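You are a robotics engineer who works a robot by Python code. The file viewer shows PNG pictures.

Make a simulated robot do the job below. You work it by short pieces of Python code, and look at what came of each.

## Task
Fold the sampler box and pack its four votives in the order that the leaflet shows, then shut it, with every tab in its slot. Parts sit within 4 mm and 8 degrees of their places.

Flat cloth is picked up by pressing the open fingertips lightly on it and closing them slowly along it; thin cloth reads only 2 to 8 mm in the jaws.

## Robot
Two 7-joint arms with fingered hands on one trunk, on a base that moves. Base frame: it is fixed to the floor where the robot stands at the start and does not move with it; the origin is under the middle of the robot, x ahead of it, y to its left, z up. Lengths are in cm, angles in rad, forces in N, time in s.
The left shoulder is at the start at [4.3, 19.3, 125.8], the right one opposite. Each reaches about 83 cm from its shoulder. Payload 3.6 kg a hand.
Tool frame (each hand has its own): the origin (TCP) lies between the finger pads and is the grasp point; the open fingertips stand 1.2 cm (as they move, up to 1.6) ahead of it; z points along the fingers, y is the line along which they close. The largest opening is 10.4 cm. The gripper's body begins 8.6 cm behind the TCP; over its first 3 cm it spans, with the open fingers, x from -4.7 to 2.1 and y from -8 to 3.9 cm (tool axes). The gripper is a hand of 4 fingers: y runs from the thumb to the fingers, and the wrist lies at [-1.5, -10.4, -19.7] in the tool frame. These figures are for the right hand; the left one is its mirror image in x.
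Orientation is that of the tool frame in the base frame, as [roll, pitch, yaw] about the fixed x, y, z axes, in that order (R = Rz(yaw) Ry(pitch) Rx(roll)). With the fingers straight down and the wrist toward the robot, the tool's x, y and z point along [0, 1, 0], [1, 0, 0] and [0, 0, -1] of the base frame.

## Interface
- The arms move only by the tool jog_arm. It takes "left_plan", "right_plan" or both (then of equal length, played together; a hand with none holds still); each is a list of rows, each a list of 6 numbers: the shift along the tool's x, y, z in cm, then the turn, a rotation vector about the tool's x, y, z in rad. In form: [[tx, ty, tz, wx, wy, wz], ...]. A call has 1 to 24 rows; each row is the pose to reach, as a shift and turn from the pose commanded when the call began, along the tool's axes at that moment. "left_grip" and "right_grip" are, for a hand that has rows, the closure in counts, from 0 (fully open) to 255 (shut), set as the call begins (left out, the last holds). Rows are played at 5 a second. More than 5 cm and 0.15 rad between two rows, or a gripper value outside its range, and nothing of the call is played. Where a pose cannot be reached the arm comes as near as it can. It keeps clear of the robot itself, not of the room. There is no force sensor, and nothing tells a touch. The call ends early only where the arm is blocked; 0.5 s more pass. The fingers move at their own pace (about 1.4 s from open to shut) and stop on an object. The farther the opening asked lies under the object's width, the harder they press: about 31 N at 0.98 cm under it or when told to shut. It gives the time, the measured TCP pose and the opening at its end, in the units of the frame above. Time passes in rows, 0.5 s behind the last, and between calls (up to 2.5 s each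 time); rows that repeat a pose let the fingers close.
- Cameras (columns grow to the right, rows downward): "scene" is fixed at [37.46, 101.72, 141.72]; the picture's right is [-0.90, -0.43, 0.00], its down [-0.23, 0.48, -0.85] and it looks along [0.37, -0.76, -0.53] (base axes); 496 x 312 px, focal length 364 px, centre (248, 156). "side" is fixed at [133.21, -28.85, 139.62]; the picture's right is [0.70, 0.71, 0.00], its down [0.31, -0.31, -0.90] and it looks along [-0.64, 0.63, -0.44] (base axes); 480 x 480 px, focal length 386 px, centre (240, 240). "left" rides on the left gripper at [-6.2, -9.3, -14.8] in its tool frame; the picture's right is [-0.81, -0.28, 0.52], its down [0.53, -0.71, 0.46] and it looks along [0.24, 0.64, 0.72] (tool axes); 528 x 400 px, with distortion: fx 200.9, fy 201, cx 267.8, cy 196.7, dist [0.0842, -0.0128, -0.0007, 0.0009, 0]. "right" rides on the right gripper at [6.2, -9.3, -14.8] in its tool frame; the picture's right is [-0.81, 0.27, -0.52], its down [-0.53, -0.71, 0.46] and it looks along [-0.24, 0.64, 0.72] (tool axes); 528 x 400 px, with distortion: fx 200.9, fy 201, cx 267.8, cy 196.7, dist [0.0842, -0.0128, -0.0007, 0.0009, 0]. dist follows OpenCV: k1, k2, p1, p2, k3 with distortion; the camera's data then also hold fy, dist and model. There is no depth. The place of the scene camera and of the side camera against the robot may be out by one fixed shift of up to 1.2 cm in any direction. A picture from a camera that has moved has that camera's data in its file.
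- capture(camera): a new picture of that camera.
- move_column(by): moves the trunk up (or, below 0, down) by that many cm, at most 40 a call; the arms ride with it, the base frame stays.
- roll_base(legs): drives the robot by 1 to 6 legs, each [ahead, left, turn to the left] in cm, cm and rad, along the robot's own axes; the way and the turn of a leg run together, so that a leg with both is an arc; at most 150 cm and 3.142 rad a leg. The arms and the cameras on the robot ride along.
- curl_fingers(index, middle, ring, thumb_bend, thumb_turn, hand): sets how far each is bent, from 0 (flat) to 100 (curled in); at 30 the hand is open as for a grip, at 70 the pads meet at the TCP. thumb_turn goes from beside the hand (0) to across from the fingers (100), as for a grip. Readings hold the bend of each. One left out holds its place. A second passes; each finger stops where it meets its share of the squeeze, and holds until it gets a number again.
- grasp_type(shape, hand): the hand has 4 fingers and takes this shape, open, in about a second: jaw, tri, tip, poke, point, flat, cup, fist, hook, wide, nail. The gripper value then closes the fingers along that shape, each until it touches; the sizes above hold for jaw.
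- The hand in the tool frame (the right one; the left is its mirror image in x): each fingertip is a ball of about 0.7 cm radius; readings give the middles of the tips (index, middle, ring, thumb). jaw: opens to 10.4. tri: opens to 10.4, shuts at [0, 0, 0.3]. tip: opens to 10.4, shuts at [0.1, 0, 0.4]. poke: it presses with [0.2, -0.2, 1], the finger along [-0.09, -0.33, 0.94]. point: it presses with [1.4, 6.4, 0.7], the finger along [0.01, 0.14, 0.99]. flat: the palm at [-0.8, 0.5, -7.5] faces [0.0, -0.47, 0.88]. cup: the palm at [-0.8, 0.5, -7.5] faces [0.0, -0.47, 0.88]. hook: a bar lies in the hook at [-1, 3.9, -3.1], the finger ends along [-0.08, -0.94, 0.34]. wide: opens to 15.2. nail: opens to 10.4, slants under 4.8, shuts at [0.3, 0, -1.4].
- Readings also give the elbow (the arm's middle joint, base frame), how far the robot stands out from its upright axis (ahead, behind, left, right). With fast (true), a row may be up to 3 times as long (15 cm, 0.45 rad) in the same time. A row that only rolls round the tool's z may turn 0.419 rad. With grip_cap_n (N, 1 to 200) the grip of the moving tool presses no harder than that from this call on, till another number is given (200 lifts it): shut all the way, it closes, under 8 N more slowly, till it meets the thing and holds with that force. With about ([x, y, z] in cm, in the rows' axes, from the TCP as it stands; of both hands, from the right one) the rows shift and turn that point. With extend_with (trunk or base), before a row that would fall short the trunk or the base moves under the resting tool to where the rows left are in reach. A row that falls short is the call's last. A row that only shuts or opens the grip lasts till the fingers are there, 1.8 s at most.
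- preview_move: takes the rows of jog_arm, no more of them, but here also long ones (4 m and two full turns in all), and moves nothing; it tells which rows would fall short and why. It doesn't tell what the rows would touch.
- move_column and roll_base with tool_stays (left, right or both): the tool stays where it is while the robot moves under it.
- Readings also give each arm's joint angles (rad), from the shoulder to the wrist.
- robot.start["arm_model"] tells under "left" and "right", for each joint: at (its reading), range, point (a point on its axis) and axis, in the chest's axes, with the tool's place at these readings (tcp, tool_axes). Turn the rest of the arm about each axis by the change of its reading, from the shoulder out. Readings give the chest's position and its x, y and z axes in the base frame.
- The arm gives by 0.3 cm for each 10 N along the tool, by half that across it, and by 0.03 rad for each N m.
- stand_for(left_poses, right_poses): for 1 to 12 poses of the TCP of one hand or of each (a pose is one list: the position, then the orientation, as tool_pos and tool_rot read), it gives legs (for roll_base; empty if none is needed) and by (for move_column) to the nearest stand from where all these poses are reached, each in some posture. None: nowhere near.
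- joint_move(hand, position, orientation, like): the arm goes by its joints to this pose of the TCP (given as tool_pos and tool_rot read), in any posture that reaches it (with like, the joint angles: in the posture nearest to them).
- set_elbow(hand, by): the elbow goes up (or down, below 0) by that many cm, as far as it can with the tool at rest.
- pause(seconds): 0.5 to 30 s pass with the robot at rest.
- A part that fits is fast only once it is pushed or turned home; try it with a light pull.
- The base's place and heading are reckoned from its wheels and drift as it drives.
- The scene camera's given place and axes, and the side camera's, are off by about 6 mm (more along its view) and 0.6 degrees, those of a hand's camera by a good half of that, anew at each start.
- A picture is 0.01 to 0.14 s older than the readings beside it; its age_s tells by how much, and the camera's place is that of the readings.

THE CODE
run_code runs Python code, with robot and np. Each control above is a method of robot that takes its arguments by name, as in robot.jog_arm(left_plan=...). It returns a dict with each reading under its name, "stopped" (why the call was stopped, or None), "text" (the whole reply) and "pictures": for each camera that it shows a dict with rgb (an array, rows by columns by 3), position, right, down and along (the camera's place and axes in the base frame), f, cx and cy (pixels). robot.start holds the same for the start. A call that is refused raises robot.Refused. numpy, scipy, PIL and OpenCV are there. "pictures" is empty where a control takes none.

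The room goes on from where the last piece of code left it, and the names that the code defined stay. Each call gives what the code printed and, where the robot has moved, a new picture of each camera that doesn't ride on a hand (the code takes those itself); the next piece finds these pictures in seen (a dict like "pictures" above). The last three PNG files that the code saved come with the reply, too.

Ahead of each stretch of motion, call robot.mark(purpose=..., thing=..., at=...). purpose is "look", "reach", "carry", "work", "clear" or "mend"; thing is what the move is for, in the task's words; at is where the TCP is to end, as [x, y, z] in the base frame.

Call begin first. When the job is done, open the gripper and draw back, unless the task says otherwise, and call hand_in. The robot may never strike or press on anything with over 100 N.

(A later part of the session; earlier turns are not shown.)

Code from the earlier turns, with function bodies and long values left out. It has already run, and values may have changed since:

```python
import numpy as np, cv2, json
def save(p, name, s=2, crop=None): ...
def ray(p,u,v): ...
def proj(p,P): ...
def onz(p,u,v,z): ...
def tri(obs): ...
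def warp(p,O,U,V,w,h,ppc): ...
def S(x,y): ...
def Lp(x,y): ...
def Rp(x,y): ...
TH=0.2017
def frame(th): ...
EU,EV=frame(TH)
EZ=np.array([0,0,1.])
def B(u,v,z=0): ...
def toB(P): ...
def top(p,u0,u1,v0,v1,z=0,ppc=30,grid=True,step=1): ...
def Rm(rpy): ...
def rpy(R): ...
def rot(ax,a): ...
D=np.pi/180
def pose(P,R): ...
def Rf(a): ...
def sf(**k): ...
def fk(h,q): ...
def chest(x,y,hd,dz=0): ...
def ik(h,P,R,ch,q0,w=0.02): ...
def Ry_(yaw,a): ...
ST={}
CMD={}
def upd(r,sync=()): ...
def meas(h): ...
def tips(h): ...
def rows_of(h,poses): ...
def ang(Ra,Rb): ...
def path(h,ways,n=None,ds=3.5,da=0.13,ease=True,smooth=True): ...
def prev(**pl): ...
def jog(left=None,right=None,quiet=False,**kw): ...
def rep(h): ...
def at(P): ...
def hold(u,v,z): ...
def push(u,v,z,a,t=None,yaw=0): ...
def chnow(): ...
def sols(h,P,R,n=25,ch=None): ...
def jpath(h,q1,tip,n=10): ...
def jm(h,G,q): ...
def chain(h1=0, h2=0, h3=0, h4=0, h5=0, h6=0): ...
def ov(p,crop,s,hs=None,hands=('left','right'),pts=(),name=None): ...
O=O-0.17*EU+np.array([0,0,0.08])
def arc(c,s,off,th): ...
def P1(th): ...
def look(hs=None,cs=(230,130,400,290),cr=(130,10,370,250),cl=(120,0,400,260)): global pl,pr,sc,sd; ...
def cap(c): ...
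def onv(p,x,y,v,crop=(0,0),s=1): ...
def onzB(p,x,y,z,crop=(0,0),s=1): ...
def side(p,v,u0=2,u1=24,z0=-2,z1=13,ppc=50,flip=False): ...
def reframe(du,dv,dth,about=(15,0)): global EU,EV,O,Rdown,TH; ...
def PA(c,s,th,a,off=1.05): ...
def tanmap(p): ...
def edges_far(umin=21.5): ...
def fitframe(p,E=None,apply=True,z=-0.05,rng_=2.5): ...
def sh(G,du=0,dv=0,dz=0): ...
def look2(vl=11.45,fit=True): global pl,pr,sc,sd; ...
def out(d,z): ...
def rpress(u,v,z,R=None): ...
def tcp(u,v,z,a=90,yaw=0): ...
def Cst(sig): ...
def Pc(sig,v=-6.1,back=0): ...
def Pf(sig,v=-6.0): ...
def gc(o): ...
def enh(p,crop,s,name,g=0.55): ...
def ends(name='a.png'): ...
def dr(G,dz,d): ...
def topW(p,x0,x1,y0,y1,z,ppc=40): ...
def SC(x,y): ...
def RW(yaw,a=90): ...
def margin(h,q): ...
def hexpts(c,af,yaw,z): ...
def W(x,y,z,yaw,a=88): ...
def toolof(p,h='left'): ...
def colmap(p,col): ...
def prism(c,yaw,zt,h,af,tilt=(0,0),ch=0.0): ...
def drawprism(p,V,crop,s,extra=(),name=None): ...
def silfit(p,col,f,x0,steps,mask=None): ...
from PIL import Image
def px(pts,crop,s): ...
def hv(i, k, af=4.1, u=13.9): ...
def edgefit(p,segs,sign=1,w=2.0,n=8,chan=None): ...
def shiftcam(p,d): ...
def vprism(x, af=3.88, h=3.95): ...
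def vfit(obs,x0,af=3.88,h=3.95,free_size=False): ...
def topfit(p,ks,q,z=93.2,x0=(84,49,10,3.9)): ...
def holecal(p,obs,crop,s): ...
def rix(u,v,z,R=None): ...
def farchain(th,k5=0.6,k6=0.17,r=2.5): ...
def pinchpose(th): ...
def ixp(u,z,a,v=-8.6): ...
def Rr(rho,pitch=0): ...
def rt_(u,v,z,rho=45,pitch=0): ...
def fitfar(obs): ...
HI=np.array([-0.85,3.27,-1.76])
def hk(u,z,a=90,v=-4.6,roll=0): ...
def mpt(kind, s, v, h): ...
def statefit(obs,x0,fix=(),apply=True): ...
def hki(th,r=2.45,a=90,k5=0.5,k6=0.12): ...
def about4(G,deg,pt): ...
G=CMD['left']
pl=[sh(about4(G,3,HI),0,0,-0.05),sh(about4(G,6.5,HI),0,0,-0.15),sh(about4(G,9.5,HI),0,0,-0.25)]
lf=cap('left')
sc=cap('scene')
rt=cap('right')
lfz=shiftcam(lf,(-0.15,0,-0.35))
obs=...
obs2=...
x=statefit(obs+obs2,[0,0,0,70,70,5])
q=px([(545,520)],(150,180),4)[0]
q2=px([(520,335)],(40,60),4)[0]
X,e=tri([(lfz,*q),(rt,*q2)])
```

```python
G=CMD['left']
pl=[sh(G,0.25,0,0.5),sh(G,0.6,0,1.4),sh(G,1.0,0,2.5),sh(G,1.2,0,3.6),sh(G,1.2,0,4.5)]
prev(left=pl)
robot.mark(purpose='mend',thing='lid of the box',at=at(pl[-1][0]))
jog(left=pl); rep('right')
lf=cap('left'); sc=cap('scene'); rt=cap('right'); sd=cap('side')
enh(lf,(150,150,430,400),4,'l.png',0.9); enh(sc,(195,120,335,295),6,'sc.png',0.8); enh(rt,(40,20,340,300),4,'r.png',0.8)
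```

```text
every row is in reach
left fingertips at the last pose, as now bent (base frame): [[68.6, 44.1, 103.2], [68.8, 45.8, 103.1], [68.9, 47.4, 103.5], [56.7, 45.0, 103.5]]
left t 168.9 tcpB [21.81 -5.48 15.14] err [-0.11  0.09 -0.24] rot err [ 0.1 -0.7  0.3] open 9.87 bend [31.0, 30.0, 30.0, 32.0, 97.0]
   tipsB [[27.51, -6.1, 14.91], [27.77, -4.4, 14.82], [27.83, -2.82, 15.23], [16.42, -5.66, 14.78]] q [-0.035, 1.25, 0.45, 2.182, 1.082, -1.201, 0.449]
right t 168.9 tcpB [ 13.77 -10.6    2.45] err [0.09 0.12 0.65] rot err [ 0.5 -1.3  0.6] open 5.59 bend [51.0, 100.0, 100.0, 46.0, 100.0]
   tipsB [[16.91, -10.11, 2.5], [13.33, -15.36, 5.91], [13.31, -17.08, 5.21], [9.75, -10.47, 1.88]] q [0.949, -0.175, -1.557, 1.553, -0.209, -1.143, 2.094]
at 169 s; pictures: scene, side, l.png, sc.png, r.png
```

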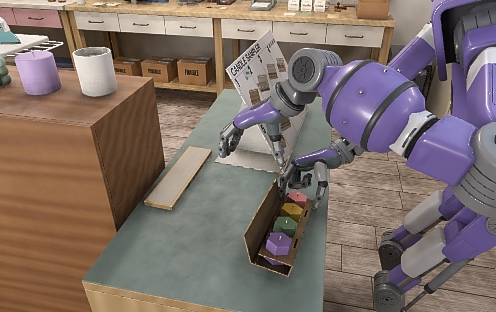

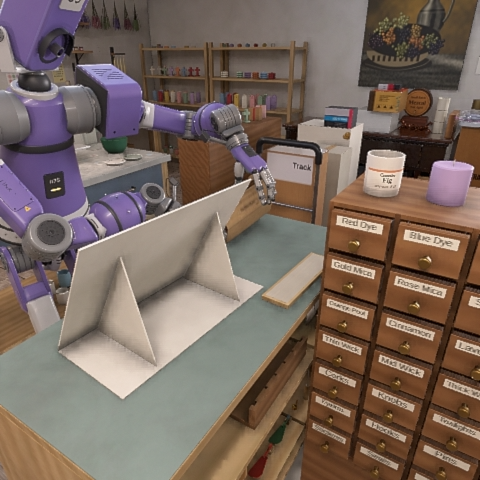

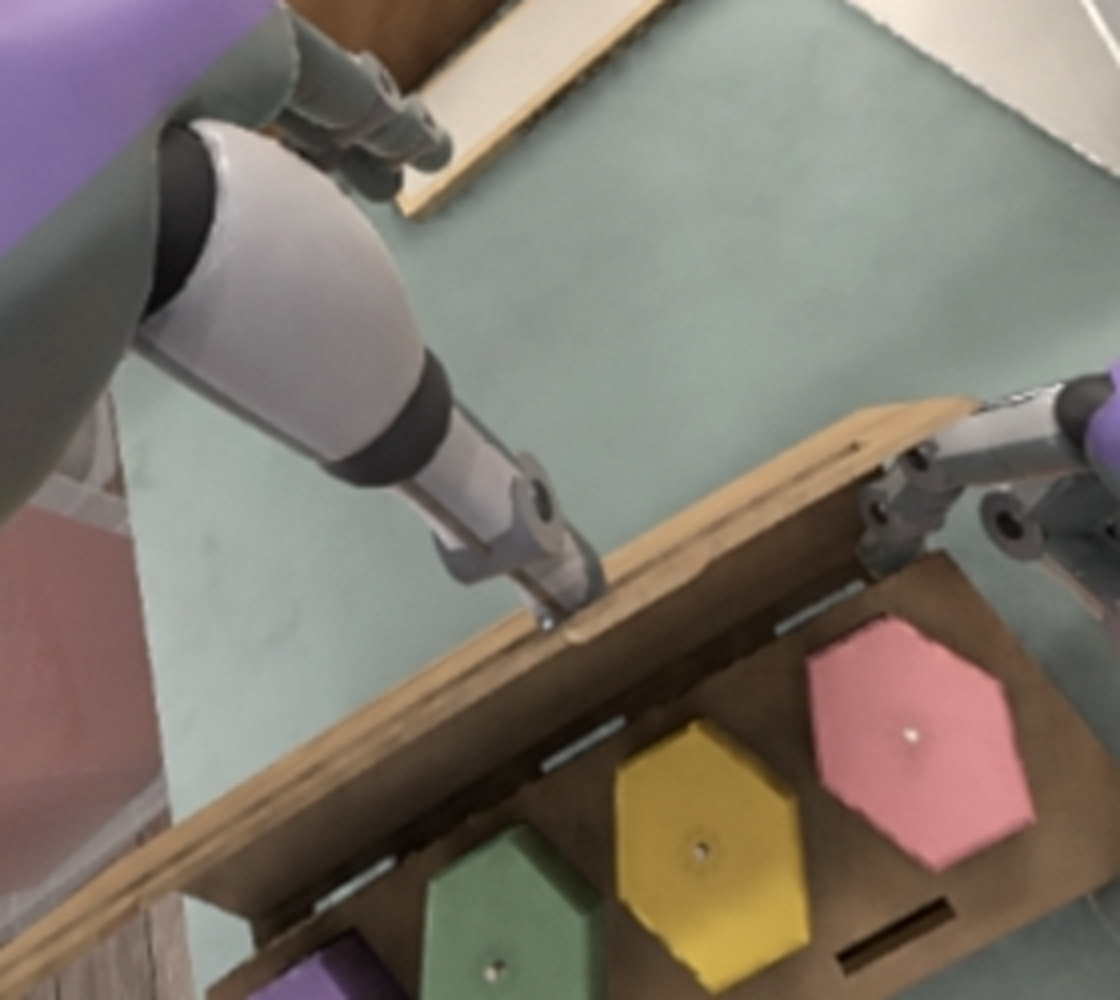

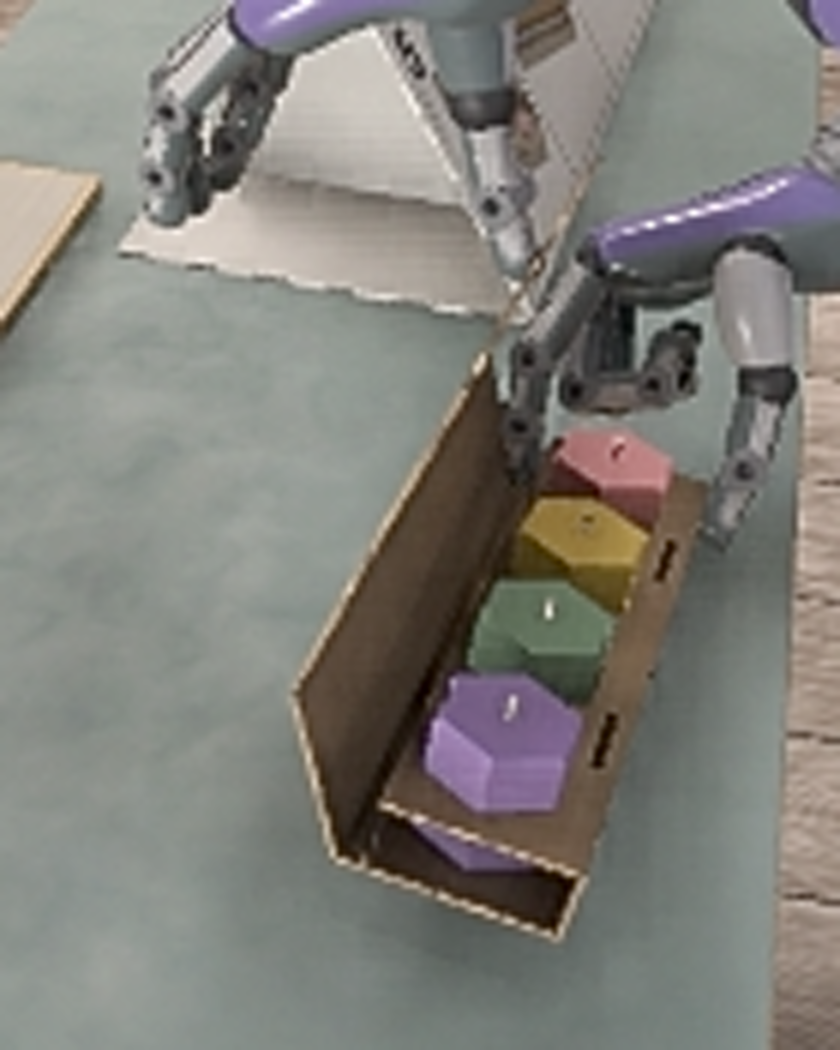

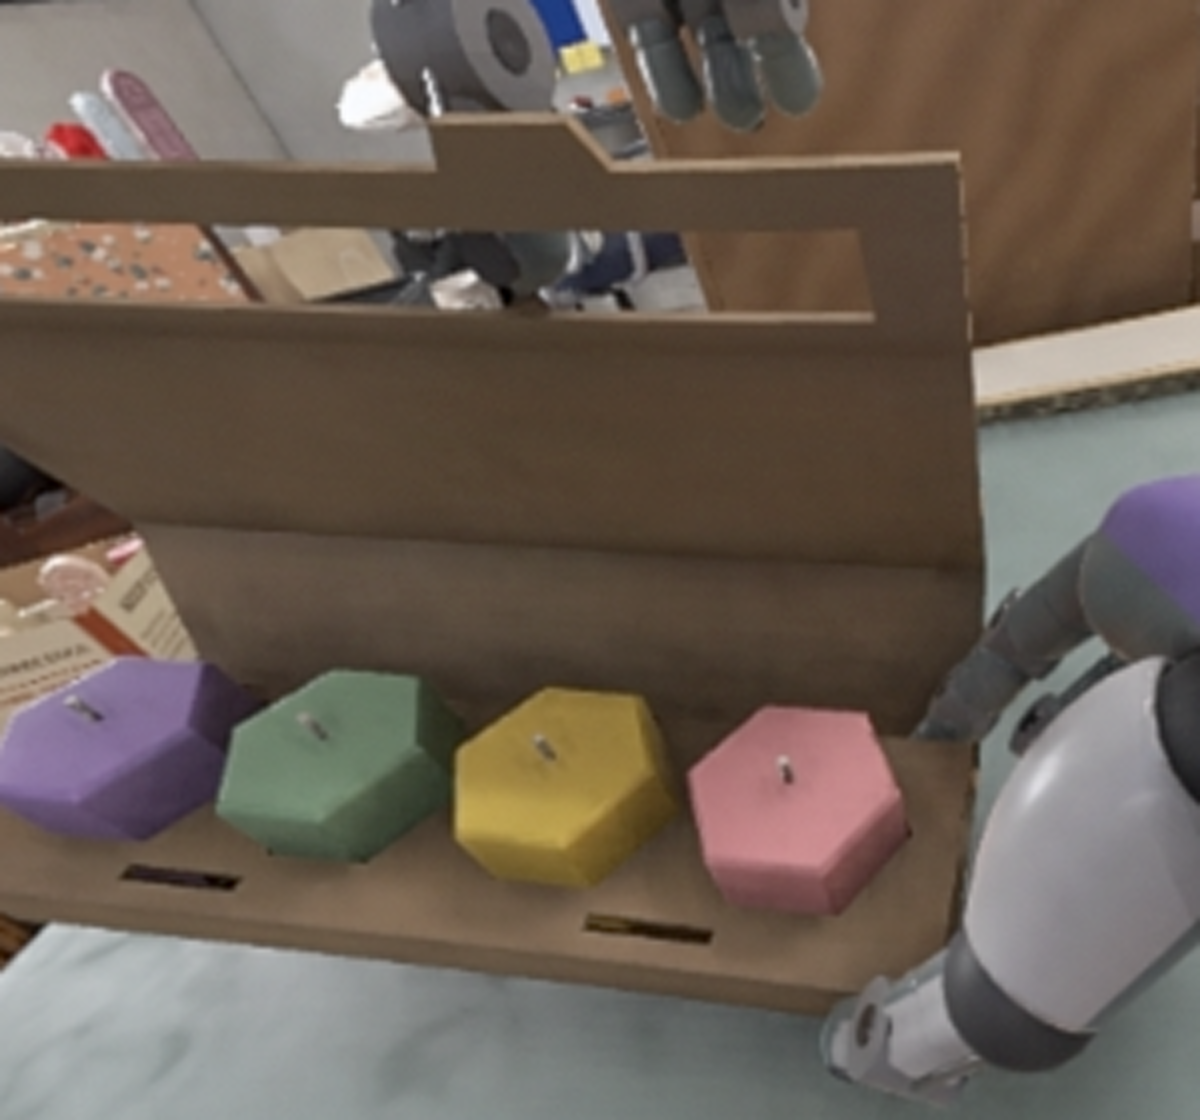

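```python
G=CMD['left']
pl=[sh(G,0.0,0,-0.5),sh(G,0.15,0,-1.2),sh(G,0.4,0,-1.9),sh(G,0.8,0,-2.5),sh(G,1.3,0,-3.0),sh(G,1.8,0,-3.35),sh(G,2.4,0,-3.55)]
robot.mark(purpose='mend',thing='lid of the box',at=at(pl[-1][0]))
jog(left=pl); rep('right')
lf=cap('left'); sc=cap('scene'); rt=cap('right'); sd=cap('side')
enh(lf,(150,150,430,400),4,'l.png',0.9); enh(sc,(195,120,335,295),6,'sc.png',0.8); enh(rt,(40,20,340,300),4,'r.png',0.8)
```

```text
left t 170.8 tcpB [24.27 -5.56 12.05] err [-0.05  0.02  0.22] rot err [0.2 0.  0.1] open 9.75 bend [31.0, 30.0, 30.0, 34.0, 97.0]
   tipsB [[29.96, -6.19, 11.74], [30.23, -4.5, 11.65], [30.3, -2.92, 12.06], [18.37, -5.51, 11.81]] q [0.105, 1.422, 0.122, 2.084, 1.07, -0.984, 0.555]
right t 170.8 tcpB [ 13.77 -10.8    1.91] err [ 0.08 -0.08  0.11] rot err [ 0.   0.1 -0.2] open 5.54 bend [50.0, 100.0, 100.0, 47.0, 99.0]
   tipsB [[17.02, -10.57, 1.67], [13.34, -15.53, 5.41], [13.28, -17.25, 4.74], [9.83, -10.44, 1.73]] q [0.948, -0.178, -1.546, 1.548, -0.192, -1.157, 2.093]
at 171 s; pictures: scene, side, l.png, sc.png, r.png
```

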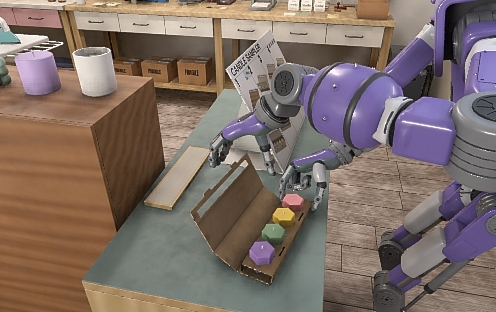

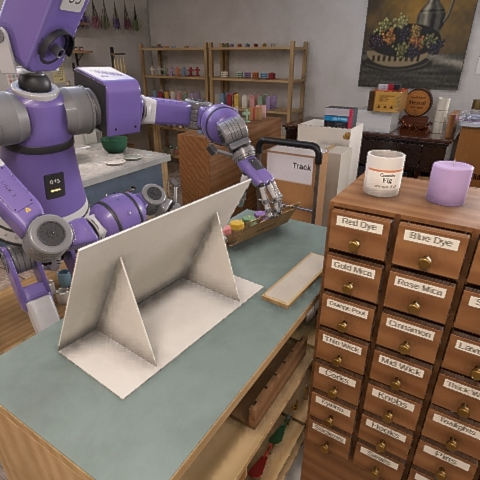

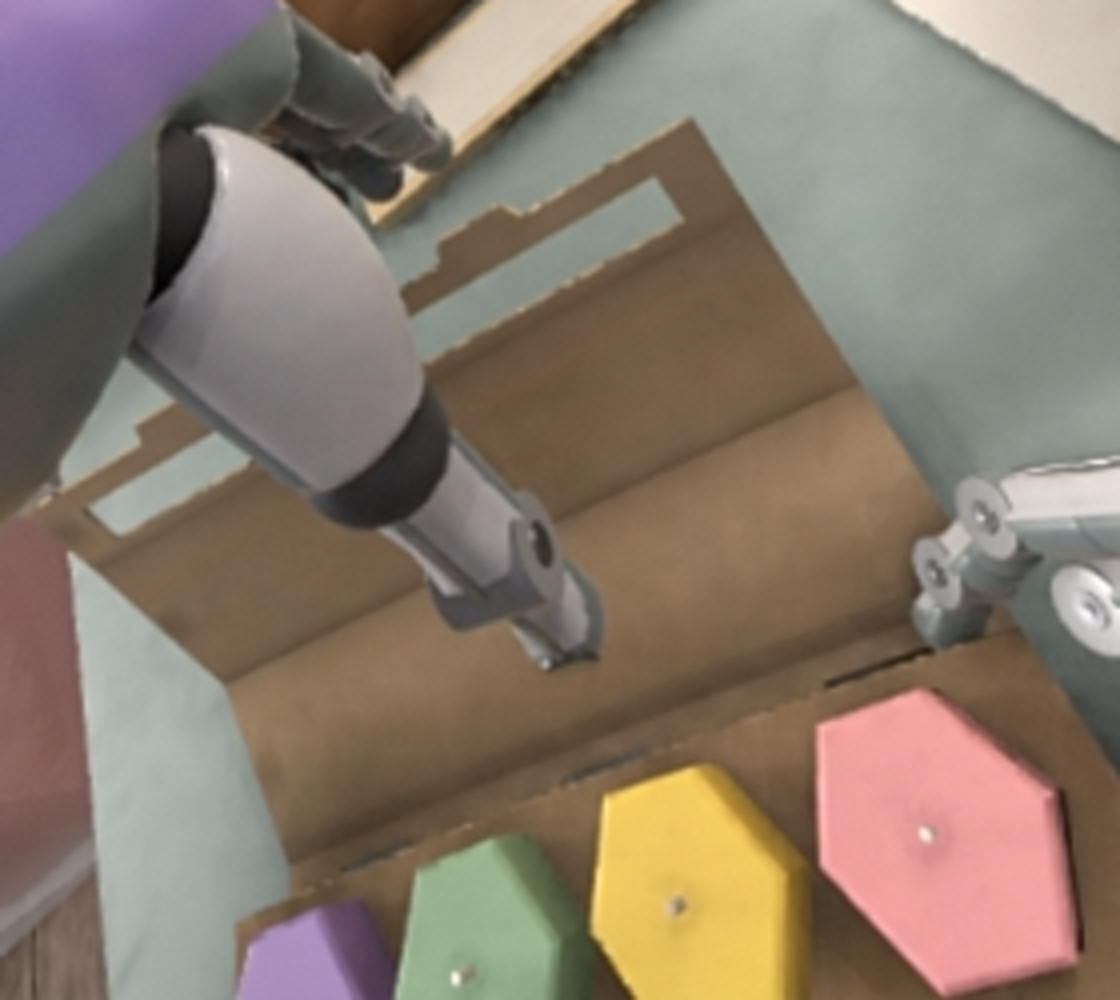

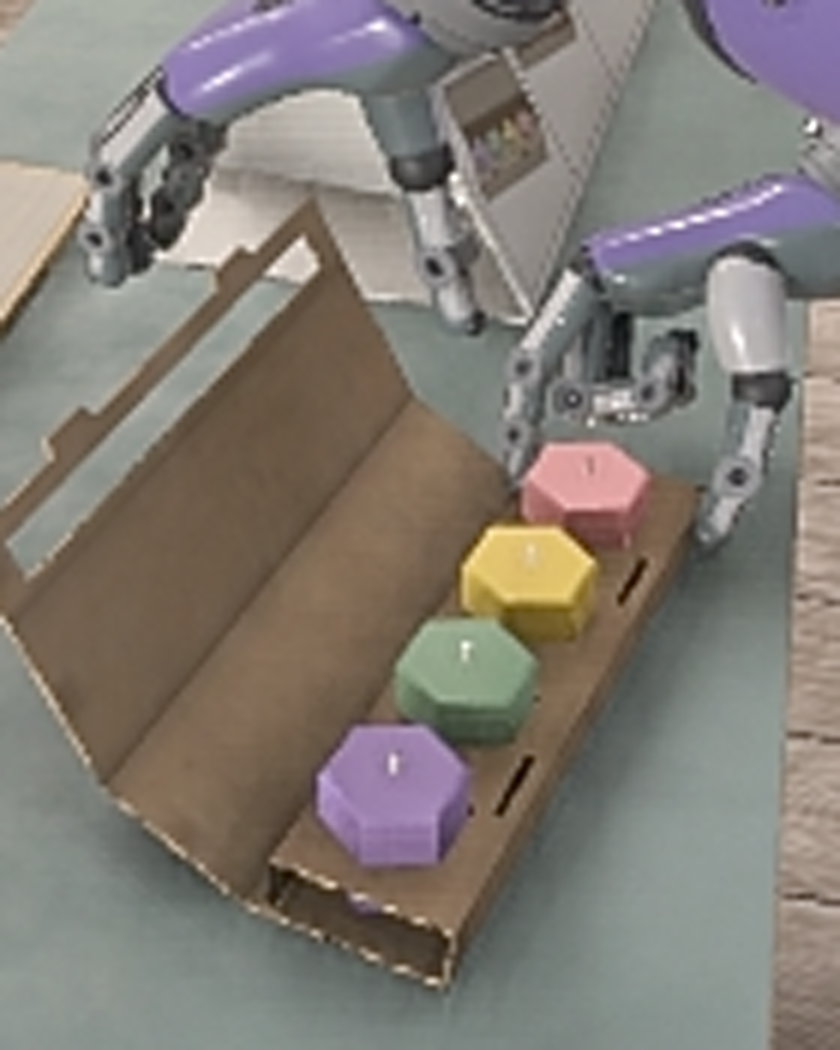

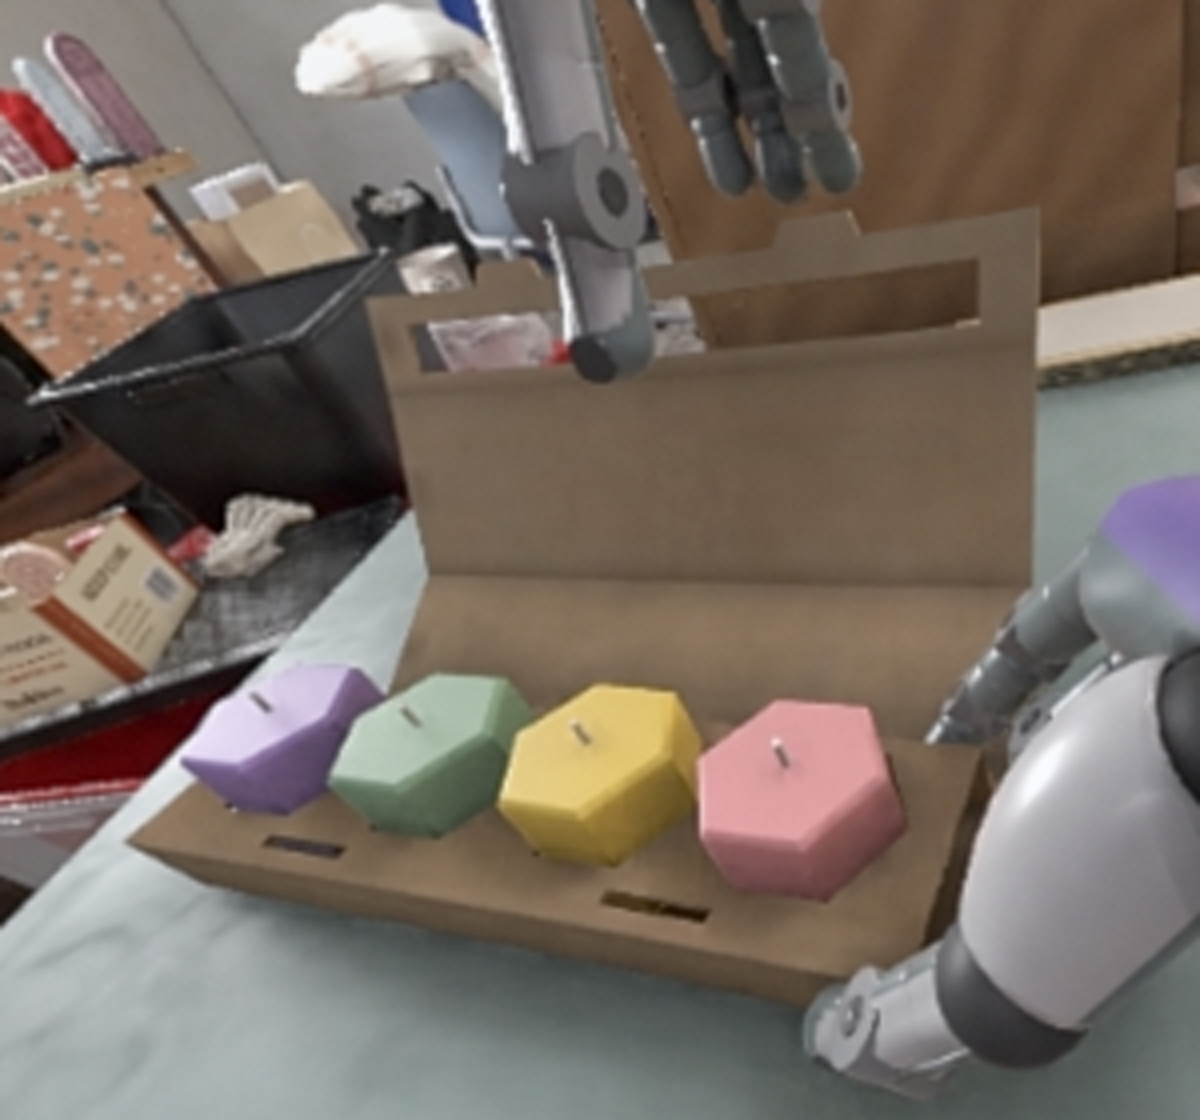

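```python
lfz=shiftcam(lf,(-0.15,0,-0.35))
obs=[(sc,(195,120),6,[(('t',(10.28,2.47),11.45),(452,935)),(('t',(16.5,2.47),11.45),(272,862)),(('t',(11.0,2.47),5.4),(515,786)),(('t',(11.0,2.47),-5.4),(632,582)),
   ((5,0,11.45),(103,788)),((5,0,-11.45),(413,393)),((6,2.9,-11.45),(313,196)),((4,0,11.45),(243,905)),((6,0.35,9.9),(26,580)),((6,2.05,9.9),(3,543))])]
x=statefit(obs,[0,0,0,30,30,0])
obs2=[(lfz,(150,150),4,[((5,0,-11.45),(859,382)),((5,0,11.45),(228,683)),((6,2.9,-11.45),(692,117)),((6,0.35,-9.9),(686,220)),((6,2.05,-9.9),(655,175)),(('t',(16.5,2.47),11.45),(237,920)),(('t',(16.5,2.47),-11.45),(1015,628))])]
x2=statefit(obs2,[0,0,0,30,30,0],apply=False)
print([np.round(mpt(k,s,0,x[3:6]),2) for k,s in((5,0),(6,0),(6,.35),(6,2.05),(6,2.9),(6,3.5))])
rep('left'); rep('right'); print(O,TH)
Image.fromarray(side(sc,11.45,6,30,-2,13,45)).save('a.png')
```

```text
[ 0.68 -0.03 -2.43 29.83 29.02  6.46] [ 0.8  0.2 -0.6 -0.3 -0.   0.3  0.4 -0.1 -0.2 -0.3  0.   0.1 -0.1 -0.5
 -0.4 -0.2  0.1  1.   0.  -0.4]
[-0.21 -0.28 -0.19 28.76 27.03 13.66] [ 0.2 -0.2 -0.1 -0.5 -0.   0.2 -0.9  0.3 -1.   0.2  0.5 -0.3  1.1  0.1]
[array([22.36,  0.  ,  2.79]), array([25.57,  0.  ,  8.09]), array([25.71,  0.  ,  8.41]), array([26.42,  0.  ,  9.95]), array([26.78,  0.  , 10.73]), array([27.03,  0.  , 11.27])]
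left t 170.8 tcpB [23.82 -5.1  12.05] err [-0.05  0.02  0.22] rot err [0.2 0.  0.1] open 9.75 bend [31.0, 30.0, 30.0, 34.0, 97.0]
   tipsB [[29.52, -5.49, 11.74], [29.72, -3.79, 11.65], [29.73, -2.21, 12.06], [17.92, -5.31, 11.81]] q [0.105, 1.422, 0.122, 2.084, 1.07, -0.984, 0.555]
right t 170.8 tcpB [ 13.54 -10.78   1.91] err [ 0.08 -0.07  0.11] rot err [ 0.   0.1 -0.2] open 5.54 bend [50.0, 100.0, 100.0, 47.0, 99.0]
   tipsB [[16.78, -10.42, 1.67], [13.32, -15.52, 5.41], [13.33, -17.25, 4.74], [9.6, -10.59, 1.73]] q [0.948, -0.178, -1.546, 1.548, -0.192, -1.157, 2.093]
[41.65 50.28 87.98] -0.024299777126283013
at 171 s; pictures: a.png
```

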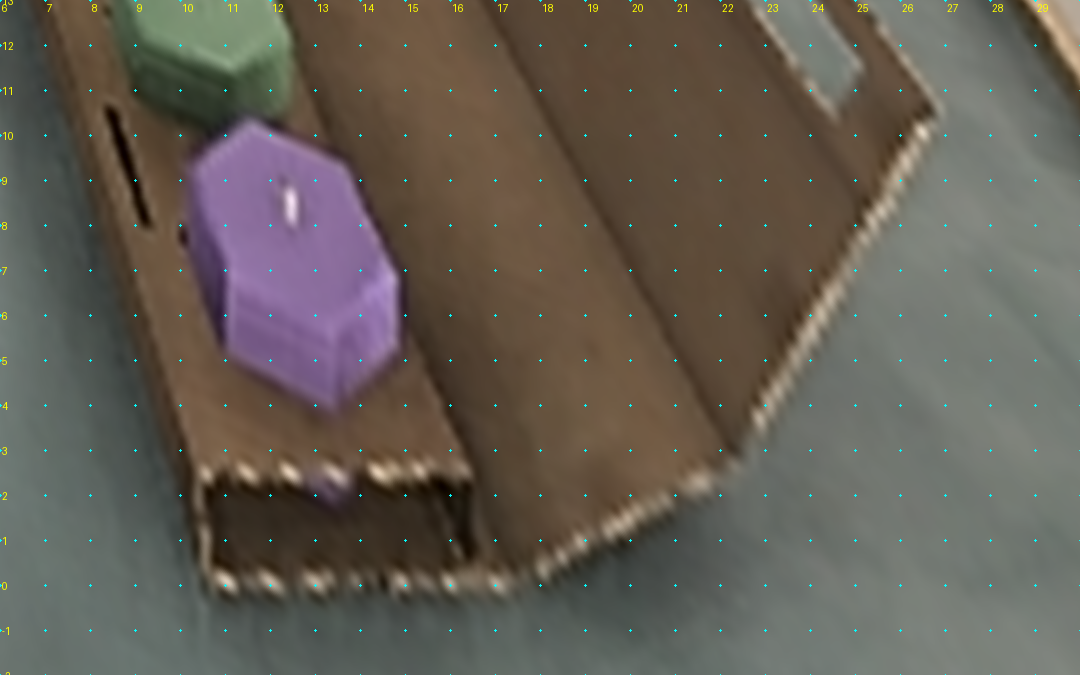

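```python
JM=np.array([1.1,5.9,0.4])
def jw(u,z,a=90,v=0.0,yaw=0):
    R=Ry_(yaw,a); return (B(u,v,z)-R@JM,R)
pl=path('left',[jw(28.7,9.6,v=-1.2),jw(28.3,7.2),jw(27.4,7.15),jw(24.75,8.6),jw(22.1,9.4),jw(19.2,9.9)],ds=1.9)
for g in pl: print(np.round(toB(g[0]+g[1]@JM),1),end=' ')
r=robot.preview_move(left_plan=rows_of('left',pl)); print(r['text'][:200])
if 'every row' in r['text']:
    robot.mark(purpose='work',thing='back wall of the box',at=at(pl[-1][0]))
    jog(left=pl); rep('right')
    lf=cap('left'); sc=cap('scene'); rt=cap('right'); sd=cap('side')
    ov(lf,(150,150,430,400),4,name='l.png'); ov(sc,(195,120,335,295),6,hs=(90,90,90,61,49,6),name='sc.png'); enh(rt,(40,20,340,300),4,'r.png',0.8)
```

```text
[29.5 -3.2 11. ] [29.  -1.9 10. ] [28.6 -0.8  8.8] [28.1 -0.2  7.6] [26.7 -0.   7.6] [25.1  0.   8.3] [23.5  0.   9. ] [21.8  0.   9.4] [20.1 -0.   9.8] [19.2 -0.   9.9] every row is in reach
left fingertips at the last pose, as now bent (base frame): [[60.5, 48.2, 98.1], [60.8, 49.9, 98.0], [60.9, 51.5, 98.4], [49.0, 49.1, 98.2]]
left t 175.9 tcpB [13.06 -1.04 10.42] err [-0.24  0.06  0.12] rot err [ 0.  -0.1  0.1] open 9.75 bend [31.0, 30.0, 30.0, 34.0, 97.0]
   tipsB [[18.76, -1.63, 10.13], [19.01, 0.07, 10.03], [19.07, 1.65, 10.44], [7.16, -1.05, 10.17]] q [-0.408, 0.93, 0.833, 2.22, 1.143, -1.187, 0.072]
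right t 175.9 tcpB [ 13.52 -10.77   1.96] err [ 0.06 -0.06  0.16] rot err [-0.   0.3 -0.1] open 5.53 bend [50.0, 100.0, 100.0, 47.0, 100.0]
   tipsB [[16.76, -10.4, 1.71], [13.32, -15.51, 5.47], [13.33, -17.24, 4.79], [9.58, -10.68, 1.68]] q [0.948, -0.176, -1.546, 1.55, -0.187, -1.155, 2.091]
at 176 s; pictures: scene, side, l.png, sc.png, r.png
```

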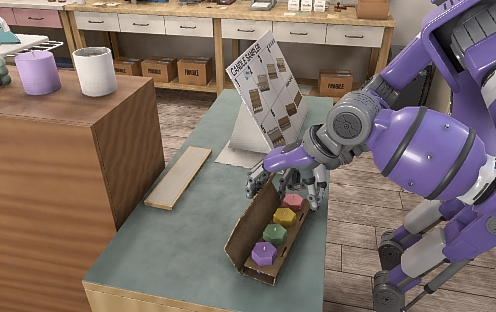

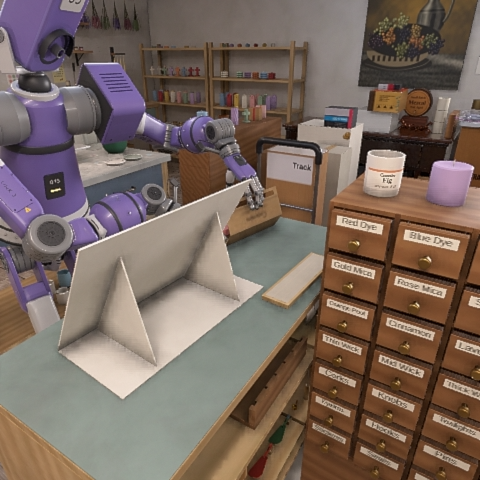

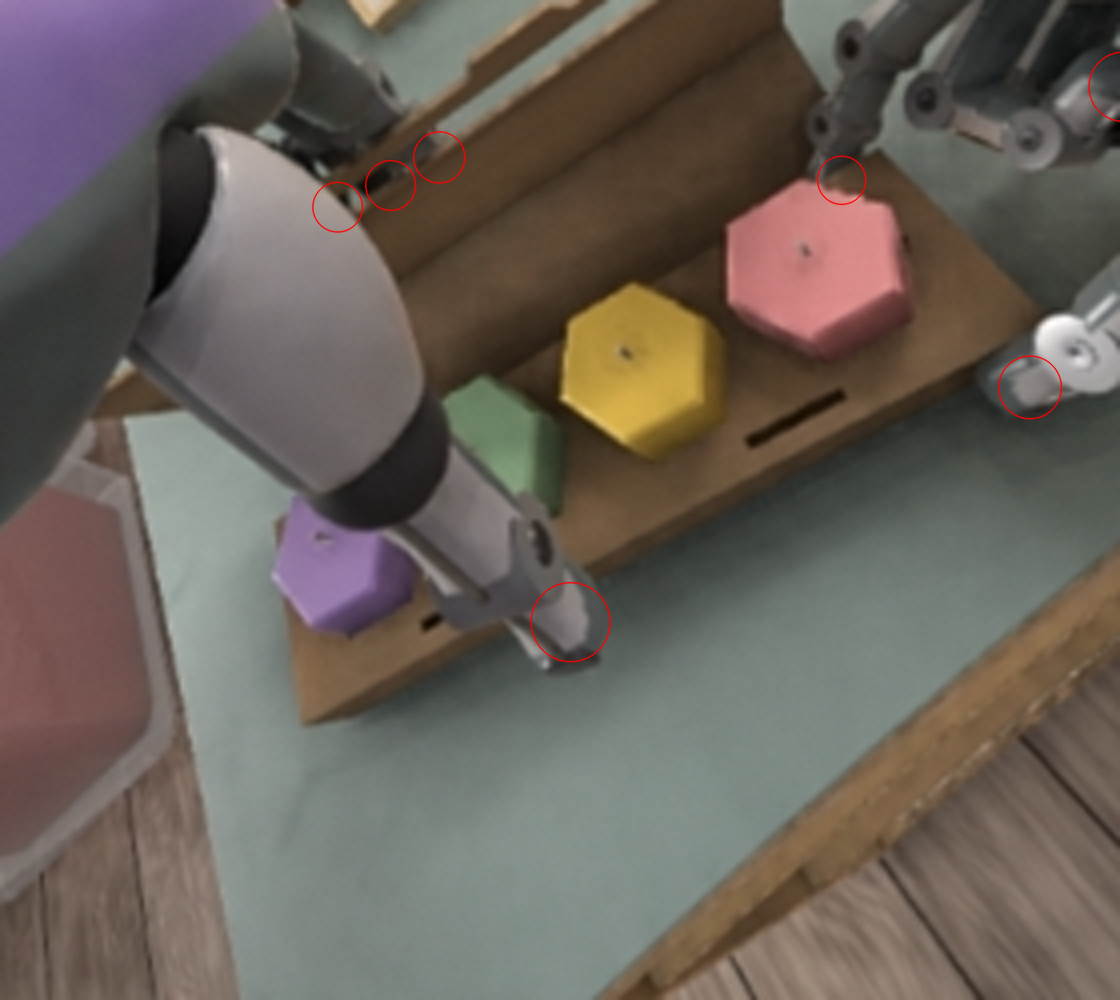

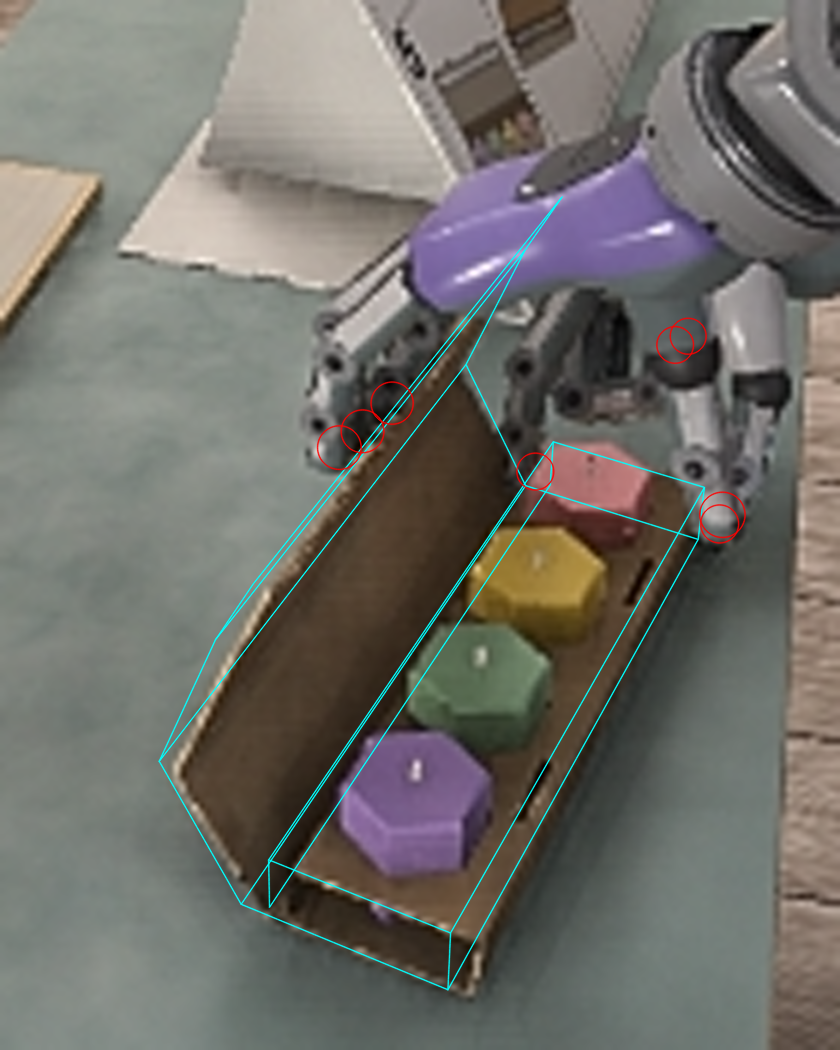

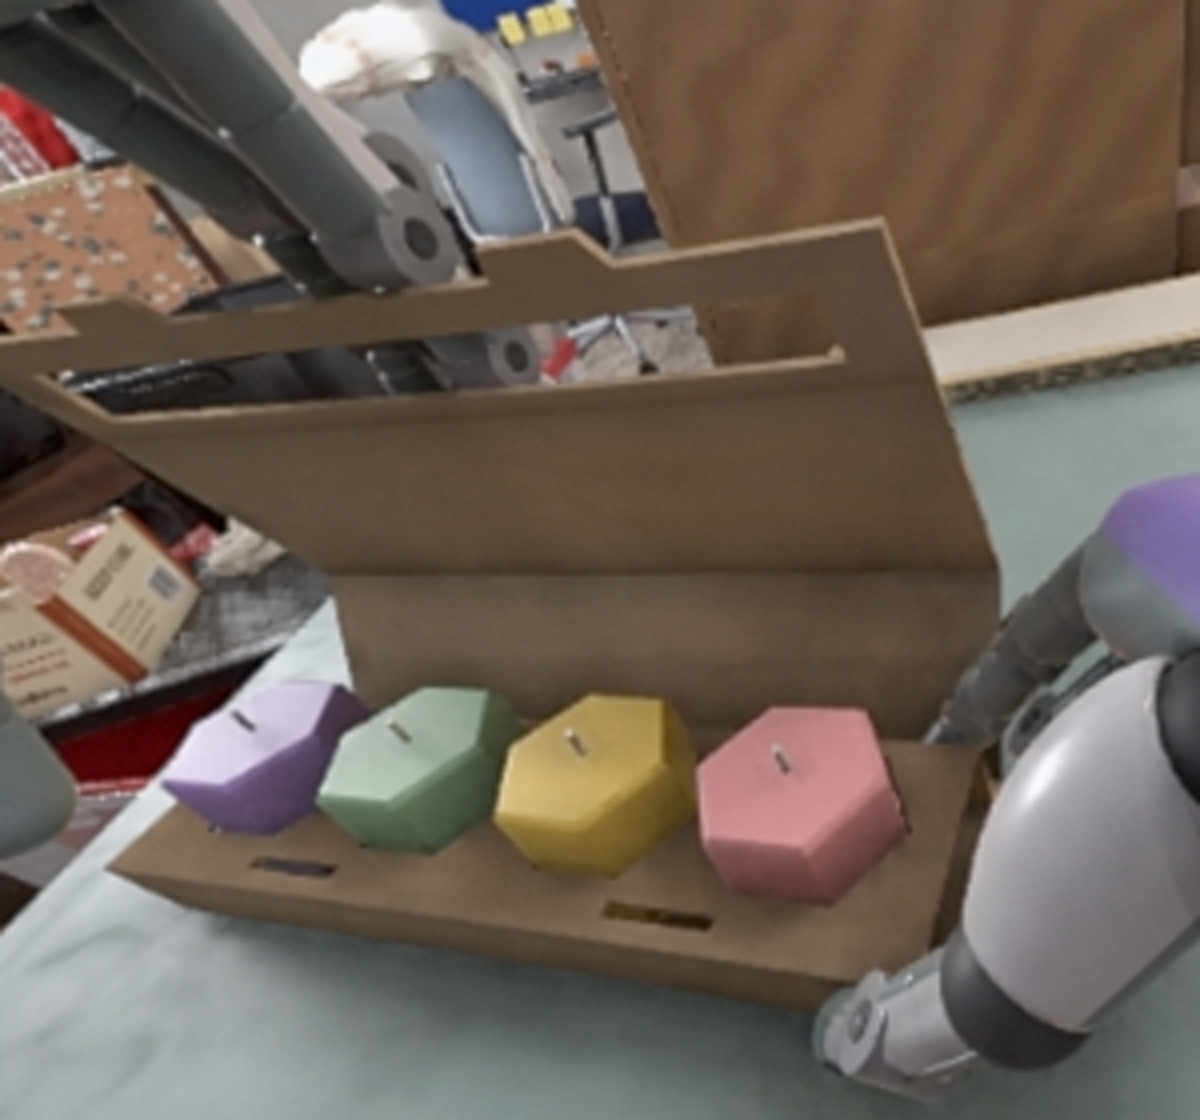

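```python
obs=[(sc,(195,120),6,[(('t',(10.28,2.47),11.45),(478,940)),(('t',(16.5,2.47),11.45),(298,870)),(('t',(11.0,2.47),5.4),(533,790)),(('t',(11.0,2.47),-5.4),(639,582)),
   ((5,0,11.45),(172,770)),((6,2.9,11.45),(272,590)),((4,0,11.45),(262,912))])]
rtz=shiftcam(rt,(0,0.25,0))
obs3=[(rtz,(40,20),4,[((5,0,-11.45),(1000,573)),((5,0,11.45),(330,575)),((6,2.9,-11.45),(884,218)),((6,0.35,-9.9),(845,360)),((6,2.05,-9.9),(812,293)),(('t',(10.28,2.47),11.45),(108,868)),(('t',(11.0,2.47),5.4),(293,867)),(('t',(11.0,2.47),-5.4),(658,915))])]
x=statefit(obs,[0,0,0,60,50,0],apply=False); x3=statefit(obs3,[0,0,0,60,50,0],apply=False)
x=statefit(obs+obs3,[0,0,0,60,50,0])
print([np.round(mpt(k,s,0,x[3:6]),2) for k,s in((5,0),(6,0),(6,.35),(6,2.05),(6,2.9),(6,3.5))])
rep('left'); rep('right'); print(O,TH)
for q in((323,300),(328,190)): print(q,toB(onz(sc,q[0],q[1],87.81)))
```

```text
[-0.37 -0.12  1.81 59.07 52.76 -0.  ] [ 0.9 -0.1 -1.3 -0.3  0.  -0.1  0.4 -0.4  0.3  0.3 -0.2  0.2 -0.1  0.1]
[-0.35  0.04  1.71 58.87 48.67  3.8 ] [-1.2 -0.6  0.4 -0.4 -0.8  1.1  0.9  1.  -0.1 -2.1  0.2  0.5  1.2  0.5
  0.   0.8]
[-0.36 -0.04  1.83 60.43 47.3   5.59] [ 0.7  0.2 -1.5 -0.1 -0.1  0.2  0.3 -0.2  0.6  0.5 -1.7 -0.8 -0.3  0.4
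 -0.8 -0.5 -0.6 -0.1 -0.8  1.7  0.9  0.9 -0.3 -1.7  0.4  0.9  1.7  0.8
  0.9  0.9]
[array([20.26,  0.  ,  4.87]), array([18.37,  0.  , 10.78]), array([18.24,  0.  , 11.1 ]), array([17.56,  0.  , 12.66]), array([17.23,  0.  , 13.44]), array([16.99,  0.  , 13.99])]
left t 175.9 tcpB [13.39 -0.99 10.42] err [-0.23  0.07  0.12] rot err [-0.  -0.1  0.1] open 9.75 bend [31.0, 30.0, 30.0, 34.0, 97.0]
   tipsB [[19.06, -1.76, 10.13], [19.38, -0.07, 10.03], [19.48, 1.5, 10.44], [7.5, -0.81, 10.17]] q [-0.408, 0.93, 0.833, 2.22, 1.143, -1.187, 0.072]
right t 175.9 tcpB [ 13.54 -10.73   1.96] err [ 0.06 -0.06  0.16] rot err [-0.   0.3 -0.1] open 5.53 bend [50.0, 100.0, 100.0, 47.0, 100.0]
   tipsB [[16.79, -10.47, 1.71], [13.18, -15.46, 5.47], [13.14, -17.19, 4.79], [9.6, -10.51, 1.68]] q [0.948, -0.176, -1.546, 1.55, -0.187, -1.155, 2.091]
[41.29 49.81 87.98] 0.007720126878387794
(323, 300) [ 1.71 10.49 -0.17]
(328, 190) [  8.89 -20.25  -0.17]
at 176 s; pictures: none, as the robot has not moved
```

```python
Rc=CMD['right'][1]
T0=CMD['right'][0]+Rc@np.array([0,-3.95,0.35]); print(toB(T0))
def rth(T,half,yaw,pitch=0,R=None):
    R=rot(-EV,pitch*D)@rot(EZ,yaw*D)@(Rc if R is None else R); return (T-R@np.array([0,-half,0.3]),R)
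T1=T0-0.15*EU-0.1*EV
pa=[rth(T0-0.2*EU,4.25,0),rth(T1,4.25,-5),rth(T1,4.25,-11),rth(T1,4.25,-17)]
pb=[rth(T1,5.2,-17),rth(T1,5.9,-17,1),rth(T1,5.9,-14,2),rth(T1,5.9,-7,3),rth(T1,5.9,0,3.5)]
prev(right=pa+pb)
for g,hf in zip(pa+pb,[3.5]*4+[5,5.9,5.9,5.9,5.9]): print(np.round(toB(g[0]+g[1]@np.array([0,hf,0.3])),1),np.round(toB(g[0]+g[1]@np.array([6.2,-9.3,-14.8])),1))
print(np.round(toB(CMD['left'][0]+CMD['left'][1]@np.array([-6.2,-9.3,-14.8])),1))
```

```text
[  9.53 -10.38   1.55]
every row is in reach
right fingertips at the last pose, as now bent (base frame): [[60.0, 39.5, 90.1], [56.2, 34.5, 93.6], [56.1, 32.8, 93.0], [52.9, 39.4, 89.6]]
[ 17.1 -10.5   1.6] [  4.2 -16.6  16.6]
[ 17.1 -11.2   1.6] [  3.7 -16.2  16.6]
[ 17.  -12.    1.6] [  3.2 -15.6  16.6]
[ 16.8 -12.8   1.6] [  2.7 -15.   16.6]
[ 19.1 -13.6   1.6] [  3.6 -15.2  16.6]
[ 20.6 -14.    1.7] [  4.  -15.4  16.5]
[ 20.8 -13.5   2. ] [  4.  -15.7  16.4]
[ 21.1 -12.    2.2] [  4.4 -16.3  16.4]
[ 21.2 -10.6   2.3] [  5.  -16.7  16.4]
[ 4.1 -7.  25.1]
at 176 s; pictures: scene, side
```

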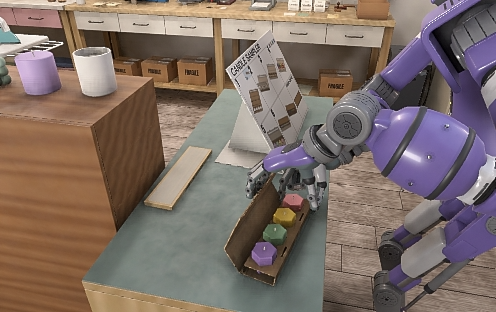

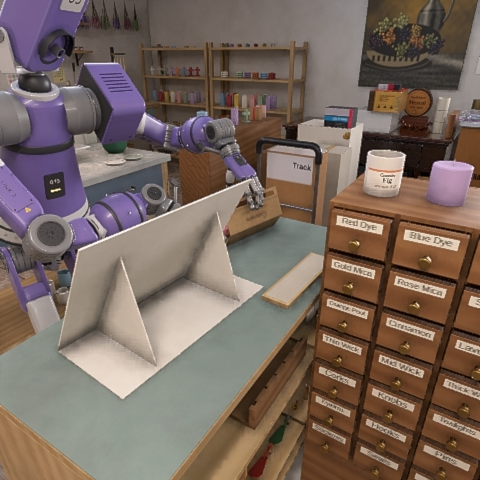

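```python
robot.mark(purpose='reach',thing='back wall of the box',at=at(pb[-1][0]))
jog(right=[pa[0]]+pa,right_grip=gc(6.3))
sc=cap('scene'); rt=cap('right'); lf=cap('left')
ov(sc,(195,120,335,295),6,hs=(90,90,90,60,47,5),name='sc.png'); ov(rt,(40,20,340,300),4,name='r.png');
```

```text
right t 177.5 tcpB [ 13.59 -11.99   1.82] err [ 0.22 -0.03  0.06] rot err [0.3 0.  0.1] open 6.43 bend [47.0, 100.0, 100.0, 43.0, 100.0]
   tipsB [[17.22, -12.8, 1.44], [11.87, -16.44, 5.31], [11.34, -18.07, 4.62], [9.52, -10.5, 1.64]] q [0.826, -0.265, -1.552, 1.492, -0.407, -1.396, 2.267]
at 178 s; pictures: scene, side, sc.png, r.png
```

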